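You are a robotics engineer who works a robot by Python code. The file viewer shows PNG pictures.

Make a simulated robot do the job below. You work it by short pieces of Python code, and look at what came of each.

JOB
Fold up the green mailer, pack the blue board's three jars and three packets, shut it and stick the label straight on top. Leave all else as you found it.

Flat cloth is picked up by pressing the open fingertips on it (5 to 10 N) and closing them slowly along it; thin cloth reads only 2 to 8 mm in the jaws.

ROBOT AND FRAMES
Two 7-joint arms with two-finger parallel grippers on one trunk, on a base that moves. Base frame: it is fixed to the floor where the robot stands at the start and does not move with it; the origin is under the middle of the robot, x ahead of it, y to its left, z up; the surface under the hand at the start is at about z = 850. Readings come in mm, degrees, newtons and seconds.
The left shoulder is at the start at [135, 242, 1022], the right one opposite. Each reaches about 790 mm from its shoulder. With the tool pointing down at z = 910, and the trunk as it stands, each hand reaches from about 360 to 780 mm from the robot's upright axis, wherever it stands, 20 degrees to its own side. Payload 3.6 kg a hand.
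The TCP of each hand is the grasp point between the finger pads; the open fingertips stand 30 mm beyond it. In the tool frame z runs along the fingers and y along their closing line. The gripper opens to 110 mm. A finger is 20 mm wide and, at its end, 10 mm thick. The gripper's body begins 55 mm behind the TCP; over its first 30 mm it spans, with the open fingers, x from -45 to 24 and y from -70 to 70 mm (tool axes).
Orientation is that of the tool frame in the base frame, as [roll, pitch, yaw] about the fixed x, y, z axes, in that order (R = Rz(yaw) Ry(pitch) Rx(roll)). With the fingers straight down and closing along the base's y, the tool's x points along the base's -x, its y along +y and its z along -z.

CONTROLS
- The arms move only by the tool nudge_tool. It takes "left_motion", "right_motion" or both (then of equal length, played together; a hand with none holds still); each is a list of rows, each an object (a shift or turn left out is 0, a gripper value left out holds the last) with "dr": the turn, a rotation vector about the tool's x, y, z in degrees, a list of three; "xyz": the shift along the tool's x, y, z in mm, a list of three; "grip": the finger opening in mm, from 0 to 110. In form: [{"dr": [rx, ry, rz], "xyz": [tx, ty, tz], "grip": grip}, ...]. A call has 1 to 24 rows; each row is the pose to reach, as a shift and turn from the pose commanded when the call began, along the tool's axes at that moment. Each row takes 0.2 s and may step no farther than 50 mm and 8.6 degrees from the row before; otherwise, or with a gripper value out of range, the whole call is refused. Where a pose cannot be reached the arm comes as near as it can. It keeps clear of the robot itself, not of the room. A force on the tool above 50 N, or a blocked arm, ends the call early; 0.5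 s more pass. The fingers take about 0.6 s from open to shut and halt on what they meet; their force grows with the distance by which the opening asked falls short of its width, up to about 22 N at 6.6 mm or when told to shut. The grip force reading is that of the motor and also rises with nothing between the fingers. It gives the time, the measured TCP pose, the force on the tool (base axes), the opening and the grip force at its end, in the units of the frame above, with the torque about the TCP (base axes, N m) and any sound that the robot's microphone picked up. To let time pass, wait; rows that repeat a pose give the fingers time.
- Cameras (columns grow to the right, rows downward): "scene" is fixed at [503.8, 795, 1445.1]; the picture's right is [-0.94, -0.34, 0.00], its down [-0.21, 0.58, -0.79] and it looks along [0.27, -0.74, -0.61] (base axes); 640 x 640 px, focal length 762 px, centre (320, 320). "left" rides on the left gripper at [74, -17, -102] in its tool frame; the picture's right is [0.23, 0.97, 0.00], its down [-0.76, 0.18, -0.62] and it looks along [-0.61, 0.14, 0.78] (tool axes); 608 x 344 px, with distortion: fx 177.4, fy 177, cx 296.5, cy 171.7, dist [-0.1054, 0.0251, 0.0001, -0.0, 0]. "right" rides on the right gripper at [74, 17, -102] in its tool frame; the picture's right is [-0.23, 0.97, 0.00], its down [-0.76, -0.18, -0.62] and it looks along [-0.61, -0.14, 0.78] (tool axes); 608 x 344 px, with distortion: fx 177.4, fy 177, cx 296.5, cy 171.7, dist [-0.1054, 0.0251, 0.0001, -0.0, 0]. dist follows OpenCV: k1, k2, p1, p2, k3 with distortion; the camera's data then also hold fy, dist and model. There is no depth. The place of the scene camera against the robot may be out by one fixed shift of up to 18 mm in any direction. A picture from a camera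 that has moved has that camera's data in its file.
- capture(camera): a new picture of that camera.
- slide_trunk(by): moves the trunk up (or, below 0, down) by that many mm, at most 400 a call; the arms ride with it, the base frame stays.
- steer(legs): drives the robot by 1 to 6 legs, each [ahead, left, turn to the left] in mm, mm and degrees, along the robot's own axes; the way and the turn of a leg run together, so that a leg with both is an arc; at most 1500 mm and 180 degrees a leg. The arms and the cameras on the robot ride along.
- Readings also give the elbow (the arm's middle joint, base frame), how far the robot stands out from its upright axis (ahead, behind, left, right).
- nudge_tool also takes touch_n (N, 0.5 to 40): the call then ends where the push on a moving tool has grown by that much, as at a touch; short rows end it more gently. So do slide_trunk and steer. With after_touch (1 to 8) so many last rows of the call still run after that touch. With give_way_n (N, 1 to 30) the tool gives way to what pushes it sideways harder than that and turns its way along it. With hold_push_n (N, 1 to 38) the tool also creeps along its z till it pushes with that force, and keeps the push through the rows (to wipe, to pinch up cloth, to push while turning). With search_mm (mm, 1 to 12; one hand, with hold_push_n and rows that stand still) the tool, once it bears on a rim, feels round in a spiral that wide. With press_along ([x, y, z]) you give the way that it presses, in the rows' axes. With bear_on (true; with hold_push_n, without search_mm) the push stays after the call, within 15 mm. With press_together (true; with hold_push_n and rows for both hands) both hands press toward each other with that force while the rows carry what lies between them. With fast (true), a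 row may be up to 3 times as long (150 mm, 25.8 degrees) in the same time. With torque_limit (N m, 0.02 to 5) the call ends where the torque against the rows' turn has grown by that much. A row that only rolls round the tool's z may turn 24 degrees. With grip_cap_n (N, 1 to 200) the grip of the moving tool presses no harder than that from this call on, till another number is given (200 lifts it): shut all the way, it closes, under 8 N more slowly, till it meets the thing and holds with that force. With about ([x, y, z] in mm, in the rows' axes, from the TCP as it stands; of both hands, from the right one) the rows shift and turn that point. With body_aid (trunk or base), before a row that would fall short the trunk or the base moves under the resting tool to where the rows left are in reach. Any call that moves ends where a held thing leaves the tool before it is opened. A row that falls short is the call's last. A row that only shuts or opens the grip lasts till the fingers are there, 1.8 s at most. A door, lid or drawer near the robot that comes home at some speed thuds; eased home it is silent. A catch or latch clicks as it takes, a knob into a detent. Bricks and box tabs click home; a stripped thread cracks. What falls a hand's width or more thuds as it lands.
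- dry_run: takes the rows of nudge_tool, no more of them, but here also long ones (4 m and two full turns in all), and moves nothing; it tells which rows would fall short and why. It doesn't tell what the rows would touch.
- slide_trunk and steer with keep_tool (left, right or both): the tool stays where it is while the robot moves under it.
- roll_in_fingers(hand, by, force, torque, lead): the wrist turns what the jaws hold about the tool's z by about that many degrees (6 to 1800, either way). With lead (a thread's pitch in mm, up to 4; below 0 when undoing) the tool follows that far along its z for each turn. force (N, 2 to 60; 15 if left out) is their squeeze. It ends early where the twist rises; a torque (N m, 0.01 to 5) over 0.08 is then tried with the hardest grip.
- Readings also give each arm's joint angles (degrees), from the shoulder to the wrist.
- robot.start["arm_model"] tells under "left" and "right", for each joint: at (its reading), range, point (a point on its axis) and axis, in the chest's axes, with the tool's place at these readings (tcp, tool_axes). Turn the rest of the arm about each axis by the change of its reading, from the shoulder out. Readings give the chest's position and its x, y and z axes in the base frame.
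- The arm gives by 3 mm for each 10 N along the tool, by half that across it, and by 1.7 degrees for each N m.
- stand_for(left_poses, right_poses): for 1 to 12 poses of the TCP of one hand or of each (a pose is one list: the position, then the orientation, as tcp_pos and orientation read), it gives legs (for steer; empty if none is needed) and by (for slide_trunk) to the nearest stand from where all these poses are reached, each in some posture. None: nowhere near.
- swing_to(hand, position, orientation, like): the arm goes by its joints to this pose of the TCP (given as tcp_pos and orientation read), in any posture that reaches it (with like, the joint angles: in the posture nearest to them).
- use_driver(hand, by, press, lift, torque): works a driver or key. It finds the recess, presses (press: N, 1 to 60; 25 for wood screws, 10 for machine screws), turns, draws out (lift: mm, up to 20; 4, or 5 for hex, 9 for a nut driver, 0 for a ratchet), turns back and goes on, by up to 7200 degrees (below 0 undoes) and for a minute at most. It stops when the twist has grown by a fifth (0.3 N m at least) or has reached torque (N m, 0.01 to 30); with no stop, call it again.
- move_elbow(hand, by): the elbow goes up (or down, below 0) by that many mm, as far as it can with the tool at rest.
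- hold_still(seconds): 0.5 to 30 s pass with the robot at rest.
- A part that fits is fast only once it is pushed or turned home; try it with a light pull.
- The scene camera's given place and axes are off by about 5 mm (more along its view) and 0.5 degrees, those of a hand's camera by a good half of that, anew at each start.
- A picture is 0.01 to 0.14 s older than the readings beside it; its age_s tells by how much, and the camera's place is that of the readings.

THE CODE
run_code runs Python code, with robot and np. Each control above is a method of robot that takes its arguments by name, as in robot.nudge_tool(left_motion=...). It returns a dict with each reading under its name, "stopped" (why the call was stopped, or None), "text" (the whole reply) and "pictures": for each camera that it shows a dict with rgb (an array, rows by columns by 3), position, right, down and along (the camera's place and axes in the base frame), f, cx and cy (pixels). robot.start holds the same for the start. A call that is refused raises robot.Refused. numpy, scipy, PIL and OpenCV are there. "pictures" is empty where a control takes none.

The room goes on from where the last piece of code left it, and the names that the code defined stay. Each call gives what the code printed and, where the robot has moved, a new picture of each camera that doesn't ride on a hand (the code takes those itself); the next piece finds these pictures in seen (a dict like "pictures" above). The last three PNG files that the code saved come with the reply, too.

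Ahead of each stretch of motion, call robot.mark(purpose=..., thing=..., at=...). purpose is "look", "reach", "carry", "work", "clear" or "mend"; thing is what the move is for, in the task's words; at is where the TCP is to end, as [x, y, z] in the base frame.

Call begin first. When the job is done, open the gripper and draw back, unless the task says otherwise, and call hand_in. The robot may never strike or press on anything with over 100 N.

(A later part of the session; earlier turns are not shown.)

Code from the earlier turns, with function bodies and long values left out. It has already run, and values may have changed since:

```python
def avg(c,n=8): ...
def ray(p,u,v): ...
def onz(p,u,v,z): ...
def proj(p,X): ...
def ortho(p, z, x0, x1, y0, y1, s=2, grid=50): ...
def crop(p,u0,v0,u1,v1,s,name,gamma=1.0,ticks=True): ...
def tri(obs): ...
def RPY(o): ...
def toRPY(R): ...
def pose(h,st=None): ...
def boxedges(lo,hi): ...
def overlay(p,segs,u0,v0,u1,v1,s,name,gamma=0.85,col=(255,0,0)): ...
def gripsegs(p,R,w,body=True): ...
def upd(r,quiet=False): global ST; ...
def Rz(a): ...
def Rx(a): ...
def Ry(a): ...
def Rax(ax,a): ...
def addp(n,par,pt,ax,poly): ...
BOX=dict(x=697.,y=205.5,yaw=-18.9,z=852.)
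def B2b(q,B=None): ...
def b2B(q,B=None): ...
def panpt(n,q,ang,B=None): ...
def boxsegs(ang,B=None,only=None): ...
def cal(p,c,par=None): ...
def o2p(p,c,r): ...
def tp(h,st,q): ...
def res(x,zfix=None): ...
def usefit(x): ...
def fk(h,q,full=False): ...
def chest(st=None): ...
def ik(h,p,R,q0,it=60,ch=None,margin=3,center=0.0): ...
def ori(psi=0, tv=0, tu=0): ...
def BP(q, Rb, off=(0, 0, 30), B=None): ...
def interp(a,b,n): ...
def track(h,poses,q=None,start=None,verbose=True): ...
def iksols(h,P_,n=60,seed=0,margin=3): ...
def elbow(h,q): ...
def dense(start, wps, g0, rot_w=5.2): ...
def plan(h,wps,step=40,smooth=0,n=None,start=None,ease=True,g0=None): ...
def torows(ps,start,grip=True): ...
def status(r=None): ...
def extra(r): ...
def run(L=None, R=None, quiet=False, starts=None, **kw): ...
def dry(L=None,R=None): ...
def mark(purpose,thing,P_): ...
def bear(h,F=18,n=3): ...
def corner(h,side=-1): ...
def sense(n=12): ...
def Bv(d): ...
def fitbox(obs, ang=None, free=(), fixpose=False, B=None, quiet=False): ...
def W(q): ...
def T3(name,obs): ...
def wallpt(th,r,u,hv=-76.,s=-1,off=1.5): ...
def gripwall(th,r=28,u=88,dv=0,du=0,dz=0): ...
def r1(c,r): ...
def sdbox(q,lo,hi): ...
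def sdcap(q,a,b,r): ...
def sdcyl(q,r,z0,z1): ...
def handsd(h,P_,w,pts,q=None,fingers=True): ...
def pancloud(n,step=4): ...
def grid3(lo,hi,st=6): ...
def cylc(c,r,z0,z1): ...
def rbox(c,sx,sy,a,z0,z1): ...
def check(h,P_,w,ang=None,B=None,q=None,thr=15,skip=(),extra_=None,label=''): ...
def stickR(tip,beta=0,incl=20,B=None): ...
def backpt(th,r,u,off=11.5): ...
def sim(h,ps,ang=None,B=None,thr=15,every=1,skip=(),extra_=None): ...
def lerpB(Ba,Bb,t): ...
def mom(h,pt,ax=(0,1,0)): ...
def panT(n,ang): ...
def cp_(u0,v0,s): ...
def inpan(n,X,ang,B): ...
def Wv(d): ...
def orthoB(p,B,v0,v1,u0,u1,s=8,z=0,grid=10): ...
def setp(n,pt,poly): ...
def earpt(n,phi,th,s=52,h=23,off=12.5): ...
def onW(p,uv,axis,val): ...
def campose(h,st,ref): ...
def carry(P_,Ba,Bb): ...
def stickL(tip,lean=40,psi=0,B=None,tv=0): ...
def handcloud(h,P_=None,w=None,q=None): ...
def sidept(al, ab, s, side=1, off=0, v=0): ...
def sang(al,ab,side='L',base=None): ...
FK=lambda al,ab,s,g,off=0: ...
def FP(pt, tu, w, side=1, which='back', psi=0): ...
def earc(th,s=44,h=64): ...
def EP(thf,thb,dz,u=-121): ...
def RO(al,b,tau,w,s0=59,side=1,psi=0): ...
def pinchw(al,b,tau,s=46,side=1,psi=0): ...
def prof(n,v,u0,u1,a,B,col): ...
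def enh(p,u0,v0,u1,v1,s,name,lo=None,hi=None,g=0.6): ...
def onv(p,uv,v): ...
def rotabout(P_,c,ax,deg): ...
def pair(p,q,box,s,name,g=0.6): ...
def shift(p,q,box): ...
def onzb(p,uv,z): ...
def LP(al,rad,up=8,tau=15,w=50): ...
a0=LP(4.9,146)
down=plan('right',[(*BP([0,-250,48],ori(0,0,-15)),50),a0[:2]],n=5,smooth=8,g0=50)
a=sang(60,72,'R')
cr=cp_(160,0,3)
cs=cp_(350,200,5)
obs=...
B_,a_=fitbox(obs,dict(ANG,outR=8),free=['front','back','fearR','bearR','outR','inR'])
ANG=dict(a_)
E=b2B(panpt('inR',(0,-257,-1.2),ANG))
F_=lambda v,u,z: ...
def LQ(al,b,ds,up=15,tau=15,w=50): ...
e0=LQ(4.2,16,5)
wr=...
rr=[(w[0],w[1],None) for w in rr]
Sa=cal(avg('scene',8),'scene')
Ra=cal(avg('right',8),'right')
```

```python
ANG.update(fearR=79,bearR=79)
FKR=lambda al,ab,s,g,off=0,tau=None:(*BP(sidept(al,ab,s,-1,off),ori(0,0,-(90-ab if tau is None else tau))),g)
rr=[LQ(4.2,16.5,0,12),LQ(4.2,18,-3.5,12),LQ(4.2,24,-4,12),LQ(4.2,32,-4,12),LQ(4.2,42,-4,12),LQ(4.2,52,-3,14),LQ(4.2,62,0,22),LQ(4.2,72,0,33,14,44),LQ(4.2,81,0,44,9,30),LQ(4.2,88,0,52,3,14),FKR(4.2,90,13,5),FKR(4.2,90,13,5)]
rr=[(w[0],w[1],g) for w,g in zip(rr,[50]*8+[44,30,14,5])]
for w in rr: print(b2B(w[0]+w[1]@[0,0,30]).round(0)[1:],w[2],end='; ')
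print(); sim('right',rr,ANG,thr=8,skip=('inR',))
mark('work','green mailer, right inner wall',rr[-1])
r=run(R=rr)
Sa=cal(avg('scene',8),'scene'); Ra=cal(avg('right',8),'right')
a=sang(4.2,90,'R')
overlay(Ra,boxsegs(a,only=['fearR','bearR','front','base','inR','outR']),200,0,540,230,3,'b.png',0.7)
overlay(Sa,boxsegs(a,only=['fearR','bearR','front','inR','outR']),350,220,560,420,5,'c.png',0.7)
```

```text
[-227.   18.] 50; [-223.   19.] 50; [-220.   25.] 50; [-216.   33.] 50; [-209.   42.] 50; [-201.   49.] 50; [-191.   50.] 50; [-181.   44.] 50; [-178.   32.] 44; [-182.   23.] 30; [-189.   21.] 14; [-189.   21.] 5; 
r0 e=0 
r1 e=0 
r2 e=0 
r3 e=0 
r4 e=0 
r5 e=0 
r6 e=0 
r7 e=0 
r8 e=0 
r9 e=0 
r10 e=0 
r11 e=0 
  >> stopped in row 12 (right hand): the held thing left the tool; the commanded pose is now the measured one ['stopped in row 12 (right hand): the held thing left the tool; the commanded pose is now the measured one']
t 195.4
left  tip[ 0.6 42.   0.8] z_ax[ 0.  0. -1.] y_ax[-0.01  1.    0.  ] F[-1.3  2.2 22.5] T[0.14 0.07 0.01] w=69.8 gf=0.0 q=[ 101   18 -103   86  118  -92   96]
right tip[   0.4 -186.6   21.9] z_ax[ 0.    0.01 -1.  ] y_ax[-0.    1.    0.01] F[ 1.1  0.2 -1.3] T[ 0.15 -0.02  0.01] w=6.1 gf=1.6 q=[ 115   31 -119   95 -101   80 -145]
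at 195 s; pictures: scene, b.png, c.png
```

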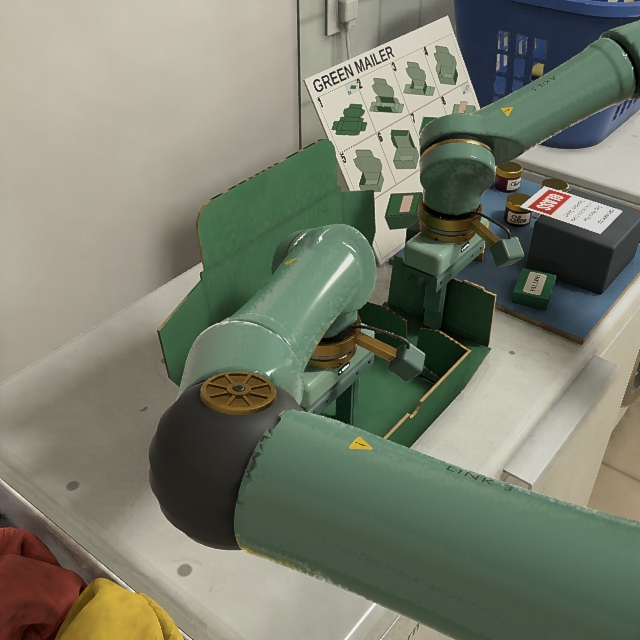

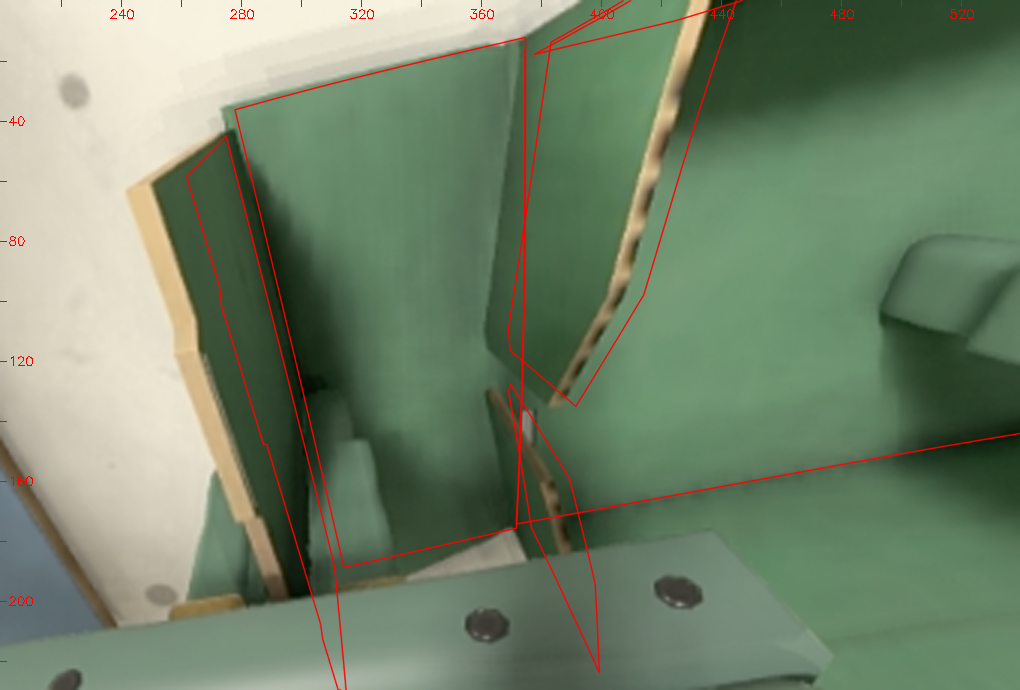

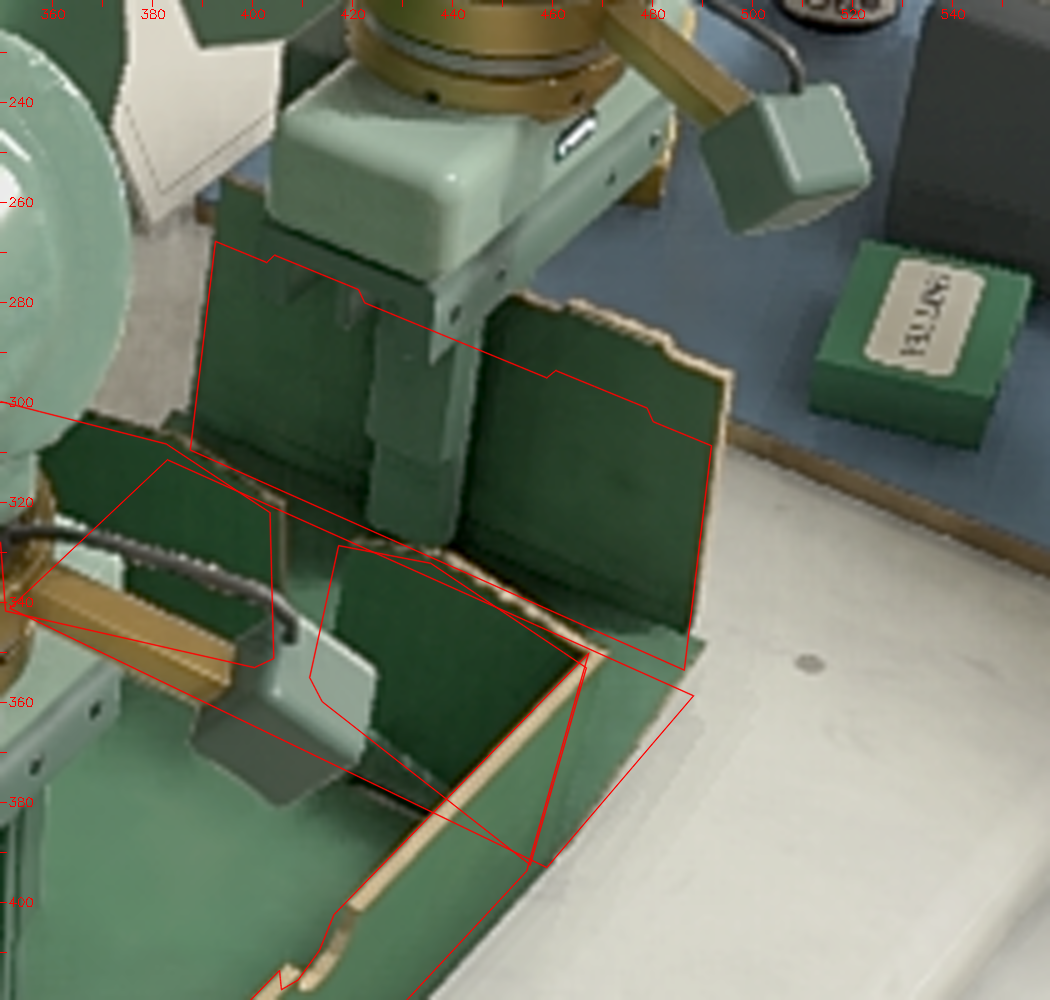

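```python
cr=cp_(200,0,3); cs=cp_(350,220,5)
obs=[(Ra,'inR',(-68,-257,0),cr(152,181)),(Ra,'inR',(-68,-257,-2.3),cr(128,191)),(Ra,'inR',(-26,-259,-1.2),cr(186,352)),(Ra,'inR',(26,-259,-1.2),cr(250,520)),(Ra,'outR',(-75.7,-185.5,0),cr(222,108)),(Sa,'inR',(-68,-257,-1.2),cs(729,378)),(Sa,'inR',(68,-257,-1.2),cs(222,182)),(Sa,'outR',(-75.7,-185.5,0),cs(705,643)),
 (Sa,'front',(-142.2,-112.3,-1.2),cs(600,651)),(Sa,'fearR',(-124,-183,-1.2),cs(350,541)),(Sa,'bearR',(124,-183,-1.2),cs(285,502)),(Ra,'fearR',(-124,-183,-1.2),cr(555,405)),(Ra,'outR',(-75.7,-115.7,0),cr(524,38)),(Ra,'outR',(75.7,-115.7,0),cr(512,530))]
B_,a_=fitbox(obs,dict(ANG,outR=10,stripR=40,inR=40),free=['front','back','fearR','bearR','outR','stripR','inR'])
print(b2B([B_['x'],B_['y'],B_['z']]))
for q in((0,-191.3,-1.2),(0,-257,-1.2)): print(b2B(panpt('inR',q,a_,B_),B_))
print(b2B(pose('right')[0]+30*pose('right')[1][:,2],B_))
La=cal(avg('left',8),'left'); crop(La,0,0,608,344,2,'a.png',0.6)
print(r['text'])
```

```text
{'x': 669.1, 'y': 235.3, 'yaw': -18.4, 'z': 852.6} {'front': 84.5, 'back': 84.5, 'fearR': 78.0, 'bearR': 76.4, 'outR': 0.6, 'stripR': -108.4, 'inR': 183.7} res [-5.4 -0.1 -1.4 -2.4  5.9 19.7  5.6 22.2  1.1  0.5  0.1 20.6  4.2 18.9 -1.2 12.4 -0.8  0.6  0.3 -0.6 -0.   0.   0.2  0.6 -1.8 -0.1 -0.7 -0.4]
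[ 0.44 -1.98  0.  ]
[   0.   -182.49   -6.87]
[  -0.   -198.47   56.85]
[   1.1  -184.59   21.95]
time: 195.4
left_tcp_pos: [682.8, 277.1, 883.4]
left_orientation: [180.0, 0.2, 162.4]
left_contact_force: [-0.6, 2.5, 22.5]
left_still pressing with: 22
left_torque: [0.15, 0.02, 0.01]
left_width: 69.8
left_gripper_force: 0.0
left_joint angles: [101.0, 17.7, -103.2, 85.6, 118.4, -91.7, 96.1]
left_elbow: [633.5, 558.2, 1135.3]
right_tcp_pos: [611.6, 59.6, 904.5]
right_orientation: [179.4, 0.1, 162.0]
right_contact_force: [1.1, -0.1, -1.3]
right_torque: [0.14, -0.07, 0.01]
right_width: 6.1
right_gripper_force: 1.6
right_joint angles: [115.0, 31.2, -119.2, 94.7, -101.2, 79.6, -145.1]
right_elbow: [387.7, -89.6, 1198.6]
right joints allow a turn about the tool's z of: [350.0, -20.0]
trunk travel left (down, up): [-259.0, 504.0]
robot x, y, heading: [160.9, 385.5, -18.6]
stands out: [585.0, 274.0, 379.0, 457.0]
chest position: [227.3, 364.8, 1144.9]
chest axes: [[0.9314, -0.3132, -0.1856], [0.3187, 0.9479, -0.0001], [0.1759, -0.059, 0.9826]]
stops so far: 1, the hardest at 63 N
stopped in row 12 (right hand): the held thing left the tool; the commanded pose is now the measured one
at 195 s; pictures: a.png
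```

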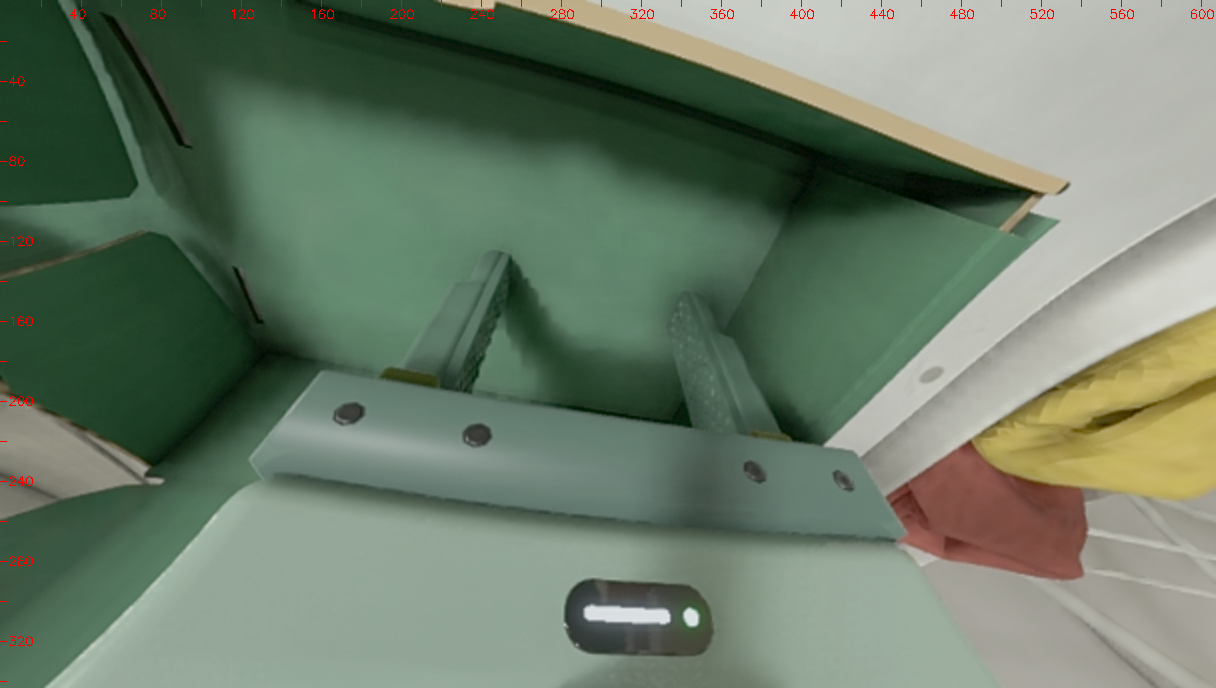

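```python
B_,a_=fitbox(obs,dict(ANG,outR=16,stripR=35,inR=35),free=['front','back','fearR','bearR','outR','inR'])
print(b2B([B_['x'],B_['y'],B_['z']]))
for q in((0,-191.3,-1.2),(0,-257,-1.2)): print(b2B(panpt('inR',q,a_,B_),B_))
print(b2B(pose('right')[0]+30*pose('right')[1][:,2],B_))
overlay(Ra,boxsegs(a_,B_,only=['fearR','bearR','front','base','inR','outR']),200,0,540,230,3,'b.png',0.7)
overlay(Sa,boxsegs(a_,B_,only=['fearR','bearR','front','inR','outR']),350,220,560,420,5,'c.png',0.7)
```

```text
{'x': 668.9, 'y': 235.1, 'yaw': -18.4, 'z': 852.6} {'front': 84.5, 'back': 84.4, 'fearR': 78.2, 'bearR': 76.7, 'outR': -4.8, 'inR': 53.9} res [-4.7 -0.2 -1.1 -2.2  7.8 22.8  7.8 26.3  1.6  0.6  0.1 18.1  3.8 16.4 -1.9 16.5 -0.7  0.5  0.3 -0.6 -0.   0.   0.2  0.6 -2.5 -0.2 -1.  -0.4]
[ 0.27 -2.25  0.  ]
[  -0.   -189.96   -3.83]
[  -0.   -196.67   61.53]
[   1.16 -184.33   21.95]
at 195 s; pictures: b.png, c.png
```

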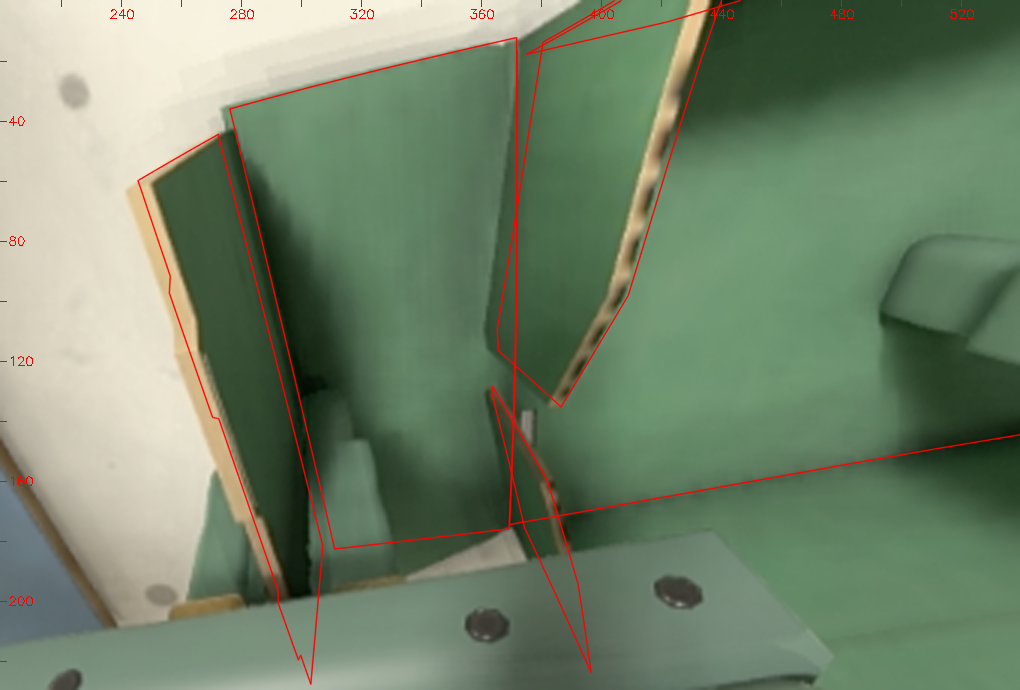

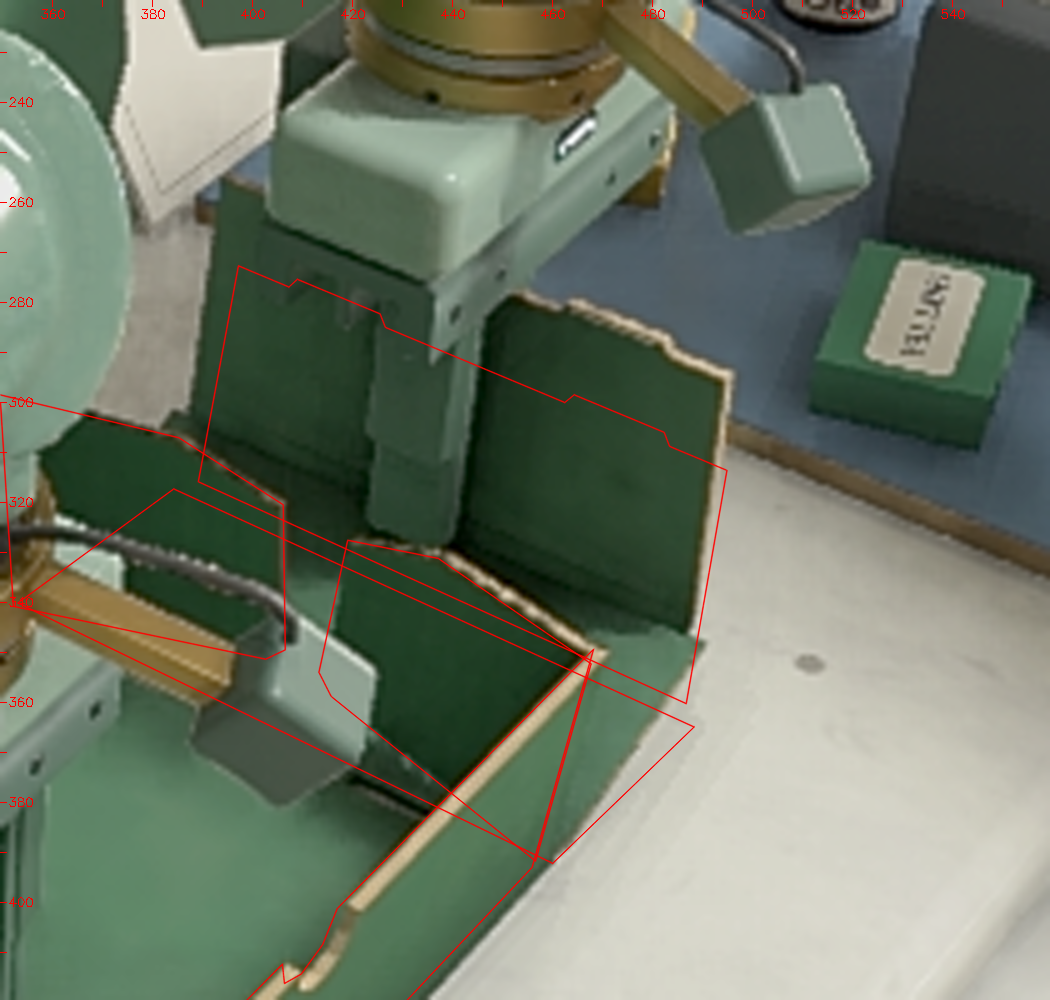

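```python
Sa=cal(avg('scene',8),'scene'); Ra=cal(avg('right',8),'right')
def t2(pairs):
    A=np.zeros((3,3)); b=np.zeros(3); rs=[ray(p,*uv) for p,uv in pairs]
    for o,d in rs: M=np.eye(3)-np.outer(d,d); A+=M; b+=M@o
    x=np.linalg.solve(A,b); return b2B(x).round(1),[round(float(np.linalg.norm(np.cross(x-o,d))),1) for o,d in rs]
print(t2([(Ra,cr(140,186)),(Sa,cs(729,378))]),t2([(Ra,cr(222,108)),(Sa,cs(705,643))]))
print(b2B(Ra['position']))
crop(Ra,0,0,608,344,2,'b.png',0.7); crop(Sa,350,220,560,420,5,'c.png',0.7)
```

```text
(array([ -69. , -189.2,   92.8]), [0.3, 0.3]) (array([ -76. , -185.7,   20.7]), [0.3, 0.3])
[ -71.64 -173.18  155.48]
at 195 s; pictures: b.png, c.png
```

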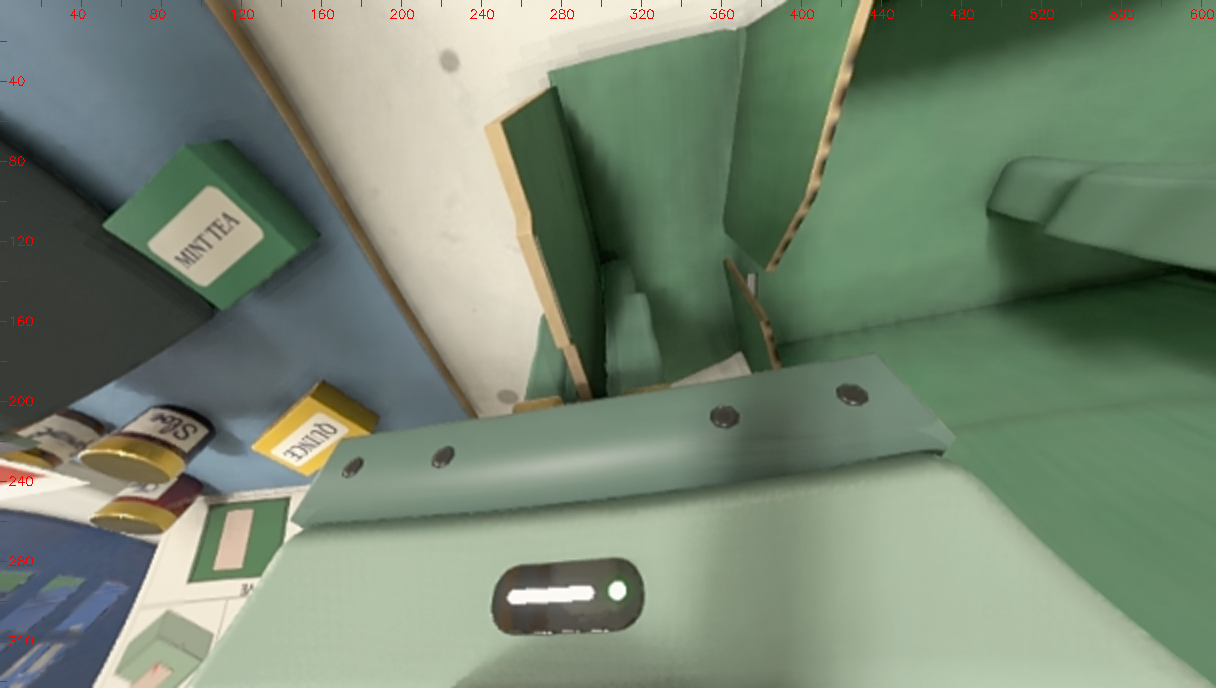

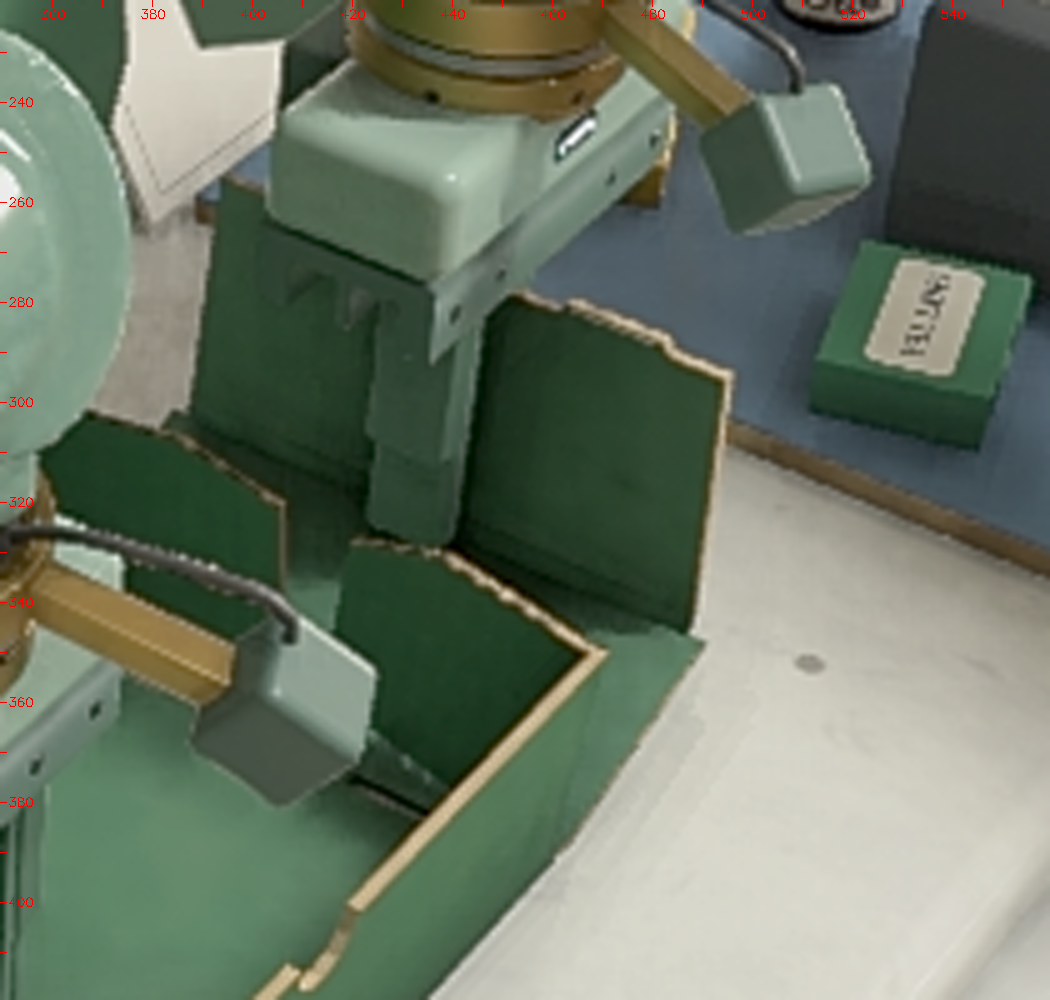

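```python
sh=Bv([0.3,-3.0,0]); BOX['x']+=sh[0]; BOX['y']+=sh[1]; BOX['yaw']=-18.3
ANG=sang(18,88,'R'); ANG.update(front=84.5,back=84.5,fearR=78,bearR=77)
print(sidept(18,88,0,-1),b2B(pose('right')[0]+30*pose('right')[1][:,2]))
rr=[FKR(18,89,2,5),FKR(19,89,5,0),FKR(20,90,5,0),FKR(21,90,5,0)]+[FKR(al,b,5,0) for al,b in((27,93),(35,97),(43,101),(51,105),(58,108),(64,110))]
sim('right',rr,ANG,thr=12,skip=('inR','outR','stripR'),extra_={'L':handcloud('left')})
mark('work','green mailer, right side wall',rr[-1])
r=run(R=rr,grip_cap_n=14)
print('M1',mom('right',np.array([0,-115.7,-1.4]),(1,0,0)),'M2',mom('right',sidept(64,110,-3,-1),(1,0,0)))
Sa=cal(avg('scene',8),'scene'); Ra=cal(avg('right',8),'right')
a=sang(64,110,'R')
overlay(Ra,boxsegs(a,only=['fearR','bearR','front','base','inR','outR']),160,0,500,230,3,'b.png',0.7)
overlay(Sa,boxsegs(a,only=['fearR','bearR','front','inR','outR']),330,200,540,420,5,'c.png',0.7)
```

```text
[   0.   -185.29   25.19] [   0.78 -183.57   21.95]
r0 e=0 
r1 e=0 
r2 e=0 
r3 e=0 
r4 e=0 
r5 e=0 
r6 e=0 
r7 e=0 
r8 e=0 
r9 e=0 
t 197.6
left  tip[-0.1 41.1  1.2] z_ax[ 0.   -0.02 -1.  ] y_ax[-0.01  1.   -0.02] F[ 1.  -3.  22.2] T[-0.25  0.04 -0.09] w=69.9 gf=0.1 q=[ 101   18 -103   86  118  -91   96]
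right tip[  -0.5 -144.9   67.6] z_ax[-0.01 -0.34 -0.94] y_ax[ 0.    0.94 -0.34] F[ 1.   2.7 -6.6] T[ 0.21 -0.15  0.  ] w=2.7 gf=13.3 q=[ 123   10 -125   86 -102   98 -145]
M1 0.06673092624068436 M2 0.03888911625540564
at 198 s; pictures: scene, b.png, c.png
```

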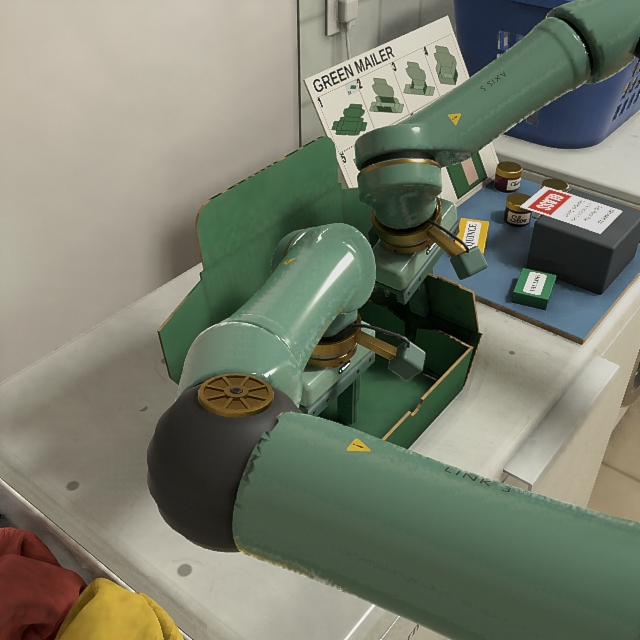

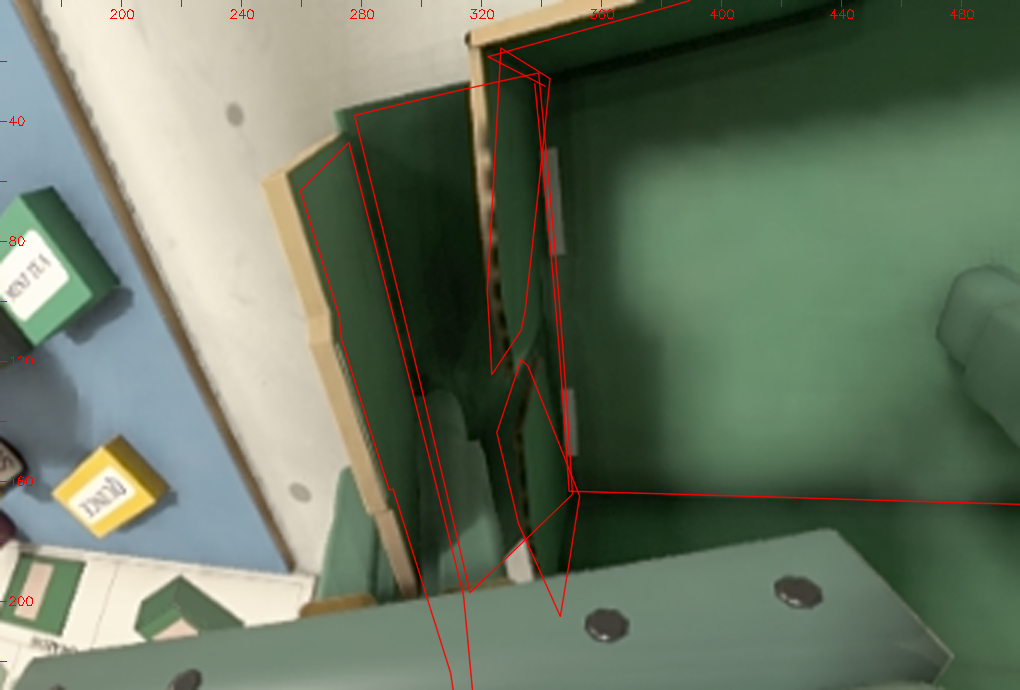

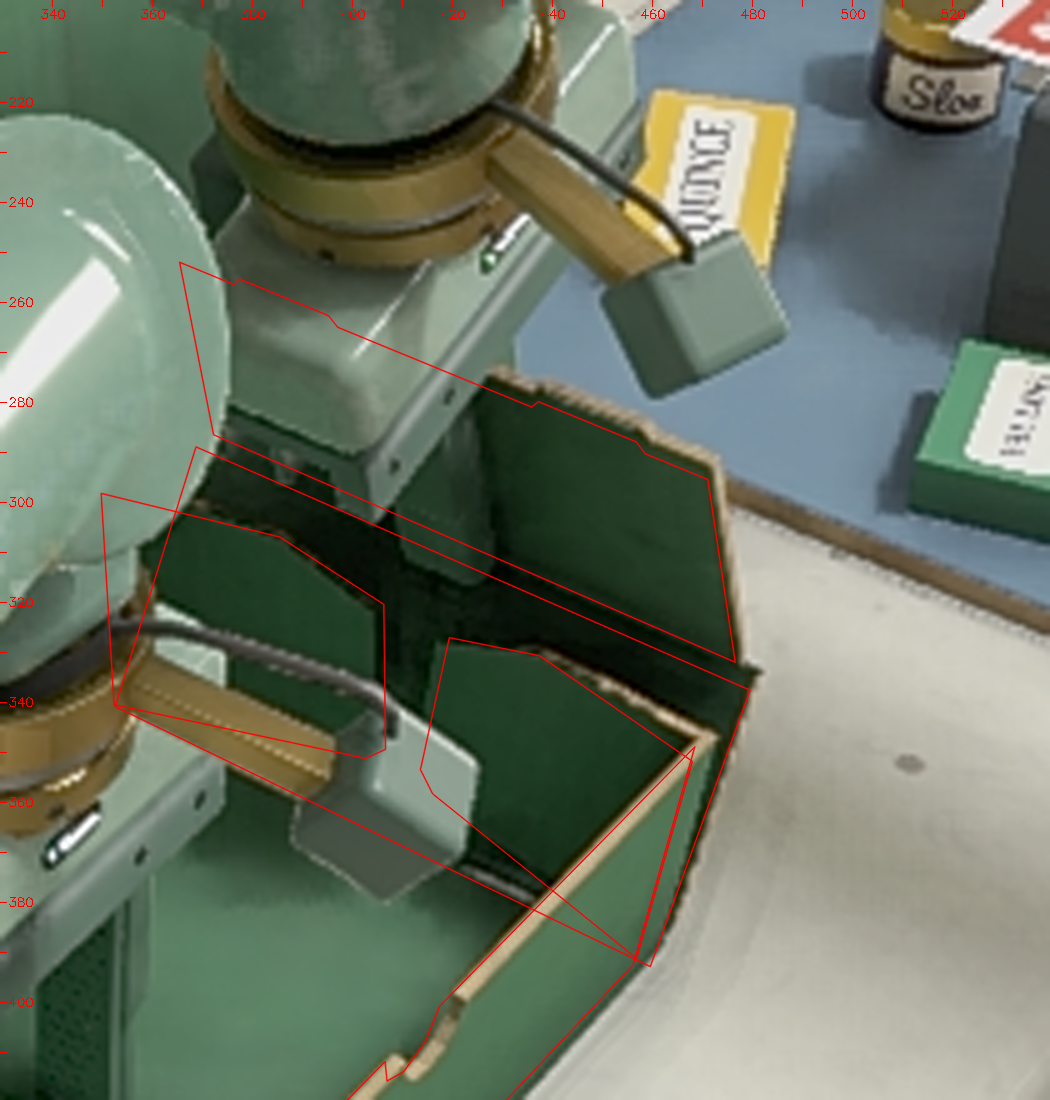

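```python
wr=[(*BP([0,-151,70],ori(0,0,10)),16),(*BP([0,-170,88],ori(0,0,-3)),36),(*BP([0,-190,122],ori(0,0,-10)),52),(*FP([0,-182,134],15,58,side=-1),58),(*FP([0,-226,114],15,62,side=-1),62)]
p,R=pose('right')
rr=[(p,R,8)]+plan('right',wr,n=11,smooth=8,g0=10)
sim('right',rr,sang(32,62,'R'),thr=12,skip=('outR','stripR'),extra_={'L':handcloud('left')})
mark('reach','green mailer, right inner wall',rr[-1])
r=run(R=rr,grip_cap_n=200)
Sa=cal(avg('scene',8),'scene'); Ra=cal(avg('right',8),'right')
a=sang(32,62,'R')
overlay(Ra,boxsegs(a,only=['fearR','bearR','front','base','inR','outR']),220,0,560,230,3,'b.png',0.7)
overlay(Sa,boxsegs(a,only=['fearR','bearR','front','inR','outR']),330,200,540,420,5,'c.png',0.7)
```

```text
r0 e=0 bearR/fing:9 fearR/fing:10
r1 e=0 bearR/fing:9 fearR/fing:10
r2 e=0 bearR/fing:12
r3 e=0 
r4 e=0 
r5 e=0 inR/fing:6
r6 e=0 inR/fing:0
r7 e=0 
r8 e=0 
r9 e=0 
r10 e=0 
r11 e=0 
t 200.9
left  tip[ 0.7 42.3  0.3] z_ax[ 0. -0. -1.] y_ax[-0.01  1.   -0.  ] F[ 1.1 -3.2 21.3] T[ 0.2   0.04 -0.07] w=69.2 gf=0.1 q=[ 101   18 -103   86  118  -92   96]
right tip[   0.3 -262.8  106.8] z_ax[ 0.    0.26 -0.97] y_ax[-0.01  0.97  0.26] F[-0.5  0.3 -1. ] T[-0.01 -0.01  0.  ] w=62.3 gf=0.1 q=[ 121   51 -114   96  -91   86 -167]
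at 201 s; pictures: scene, b.png, c.png
```

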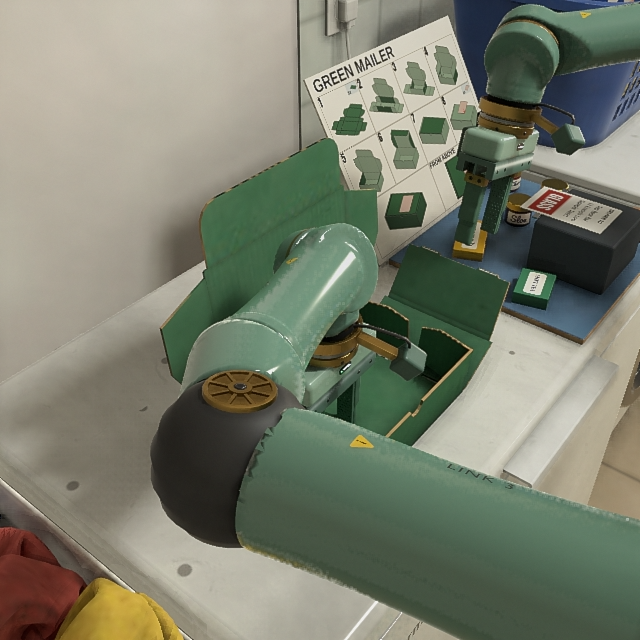

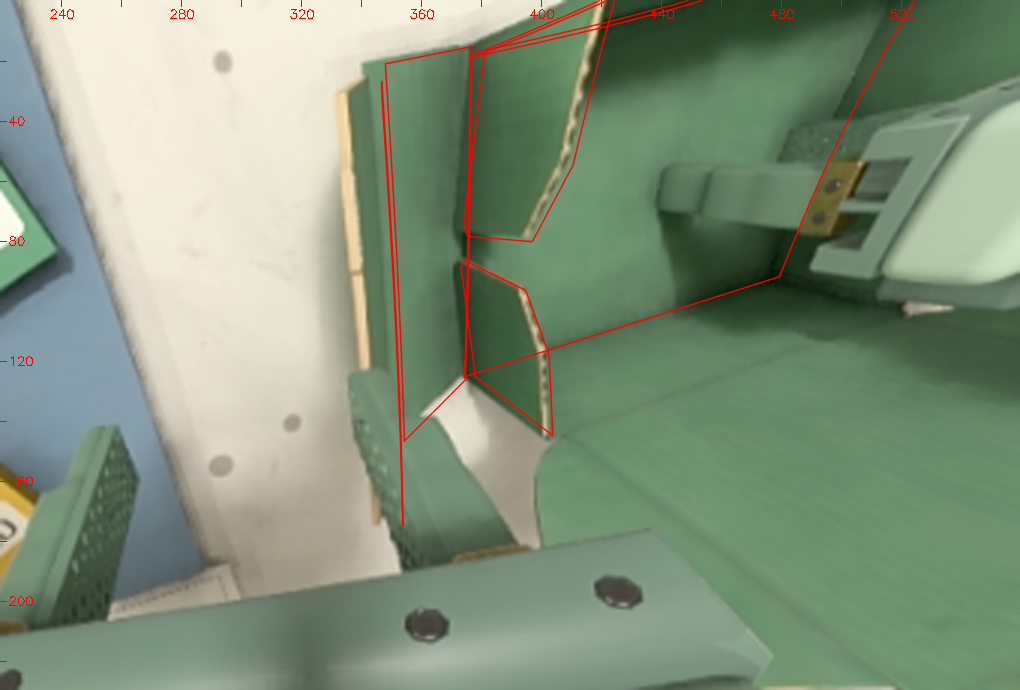

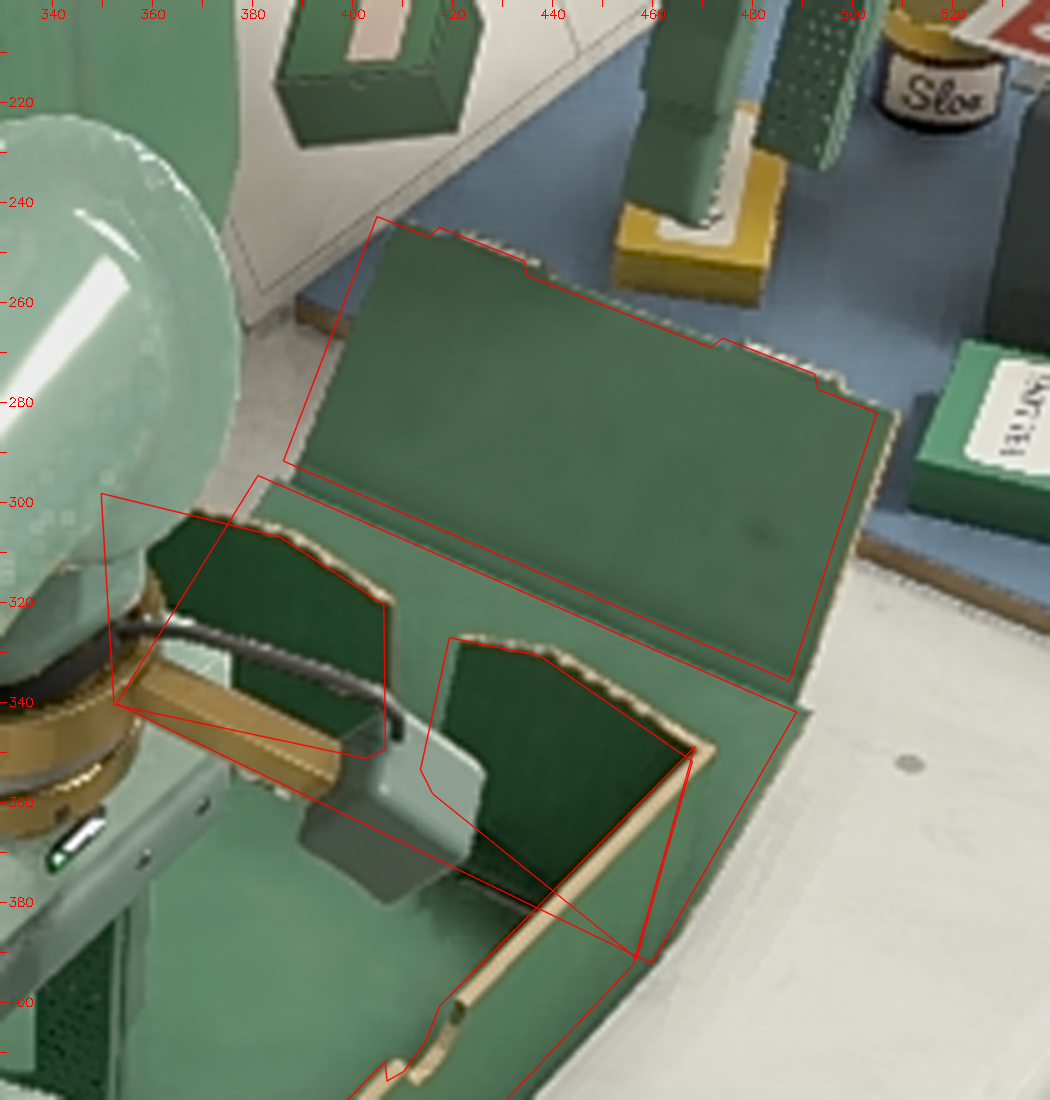

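```python
cr=cp_(220,0,3); cs=cp_(330,200,5)
obs=[(Ra,'inR',(-68,-257,-1.2),cr(342,95)),(Ra,'inR',(-26,-259,-1.2),cr(355,272)),(Ra,'inR',(68,-257,-1.2),cr(377,523)),(Ra,'outR',(-75.7,-185.5,-1),cr(364,64)),(Sa,'inR',(-68,-257,-1.2),cs(897,415)),(Sa,'inR',(68,-257,-1.2),cs(398,224)),(Sa,'outR',(-75.7,-185.5,-1),cs(809,712)),
 (Sa,'front',(-142.2,-112.3,-1.2),cs(708,750)),(Sa,'fearR',(-124,-183,-1.2),cs(460,638)),(Sa,'bearR',(124,-183,-1.2),cs(394,600)),(Ra,'fearR',(-124,-183,-1.2),cr(527,235)),(Ra,'bearR',(124,-183,-1.2),cr(522,291)),(Ra,'bearR',(140,-112.3,-1.2),cr(546,437)),(Ra,'outR',(-75.7,-115.7,-1),cr(470,46)),(Ra,'outR',(75.7,-115.7,-1),cr(463,377))]
B_,a_=fitbox(obs,sang(30,58,'R'),free=['front','back','fearR','bearR','outR','inR'])
print(b2B([B_['x'],B_['y'],B_['z']]))
BOX.update(B_); ANG=dict(a_); al0=ANG['outR']; b0=al0+ANG['stripR']+ANG['inR']; print(al0,b0,sidept(al0,b0,65.7,-1))
print(b2B(pose('left')[0]+30*pose('left')[1][:,2]))
key=[(al0,b0,15,62),(35,67,16,62),(41,78,17,62),(47,92,19,62),(54,108,21,62),(61,125,22,62),(67,142,22,62),(73,160,22,62),(79,180,22,56),(84,200,18,52)]
def ROv(al,b,tau,w,v,beta=0):
    P_=RO(al,b,tau,w,side=-1); return (P_[0]+Bv([v,0,0]),P_[1],P_[2])
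wr=[ROv(*k,20) for k in key]
pre=[(wr[0][0]+Bv([-6,-10,22]),wr[0][1],62),(wr[0][0]+Bv([0,-6,0]),wr[0][1],62)]
rr=plan('right',pre+wr[:8],n=14,smooth=3)+[(*wr[8][:2],62),(*ROv(82,191,20,54,20)[:2],57),(*wr[9][:2],52)]
rr=[(w[0],w[1],62 if i<15 else w[2]) for i,w in enumerate(rr)]
sim('right',rr[:3],ANG,thr=14)
sim('right',rr,ANG,thr=20,skip=('inR','stripR','outR'),extra_={'L':handcloud('left')},every=2)
r=dry(R=rr)
```

```text
{'x': 666.7, 'y': 232.8, 'yaw': -18.4, 'z': 852.6} {'front': 84.5, 'back': 83.9, 'fearR': 78.9, 'bearR': 77.7, 'outR': 29.1, 'inR': 16.2} res [-0.2  1.1  0.7  0.2 -0.1 -0.7  0.9 -0.6 -0.2  0.8  0.3 -0.   0.4  0.8  0.2 -0.1  0.1 -0.5 -0.2 -0.3  0.3  1.2 -0.1 -0.3  0.2 -0.1 -1.6 -0.8 -1.   0.4]
[-1.34 -2.13  0.  ]
29.06932134218616 59.29596434499954 [   0.   -214.29   93.21]
[ 1.95 44.39  0.34]
r0 e=0 
r1 e=0 inR/fing:8
r2 e=0 inR/fing:7
r0 e=0 
r2 e=0 
r4 e=0 
r6 e=0 
r8 e=0 
r10 e=0 
r12 e=0 
r14 e=0 bearR/fing:6
r16 e=0 bearR/fing:-2 fearR/fing:17
DRY: every row is in reach
at 201 s; pictures: scene
```

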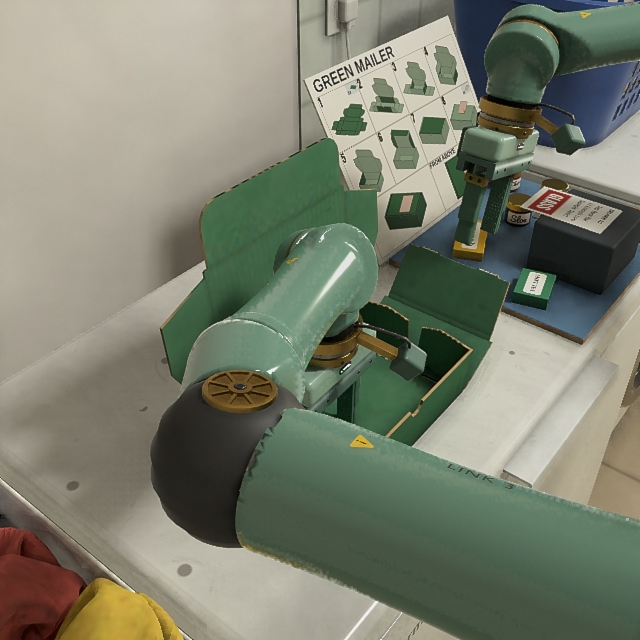

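```python
mark('work','green mailer, right side wall',rr[-1])
r=run(R=rr)
Sa=cal(avg('scene',6),'scene'); Ra=cal(avg('right',6),'right'); La=cal(avg('left',6),'left')
a=sang(85,200,'R')
overlay(Ra,boxsegs(a,only=['outR','stripR','inR','front','base']),160,0,500,230,3,'b.png',0.7)
overlay(Sa,boxsegs(a,only=['front','inR','outR']),330,200,540,420,5,'c.png',0.7)
crop(La,0,0,608,344,2,'a.png',0.6)
```

```text
t 204.7
left  tip[ 1.9 44.5  0.3] z_ax[ 0.01 -0.   -1.  ] y_ax[-0.01  1.   -0.  ] F[ 2.8 -5.  21.7] T[ 0.2   0.03 -0.07] w=69.2 gf=0.1 q=[ 101   18 -103   86  118  -92   96]
right tip[ 21.2 -97.2  51.2] z_ax[ 0.    0.31 -0.95] y_ax[0.   0.95 0.31] F[0.5 0.5 5.7] T[ 0.22 -0.   -0.06] w=52.9 gf=1.1 q=[ 110   30 -109   89  -90   71 -147]
at 205 s; pictures: scene, b.png, c.png, a.png
```

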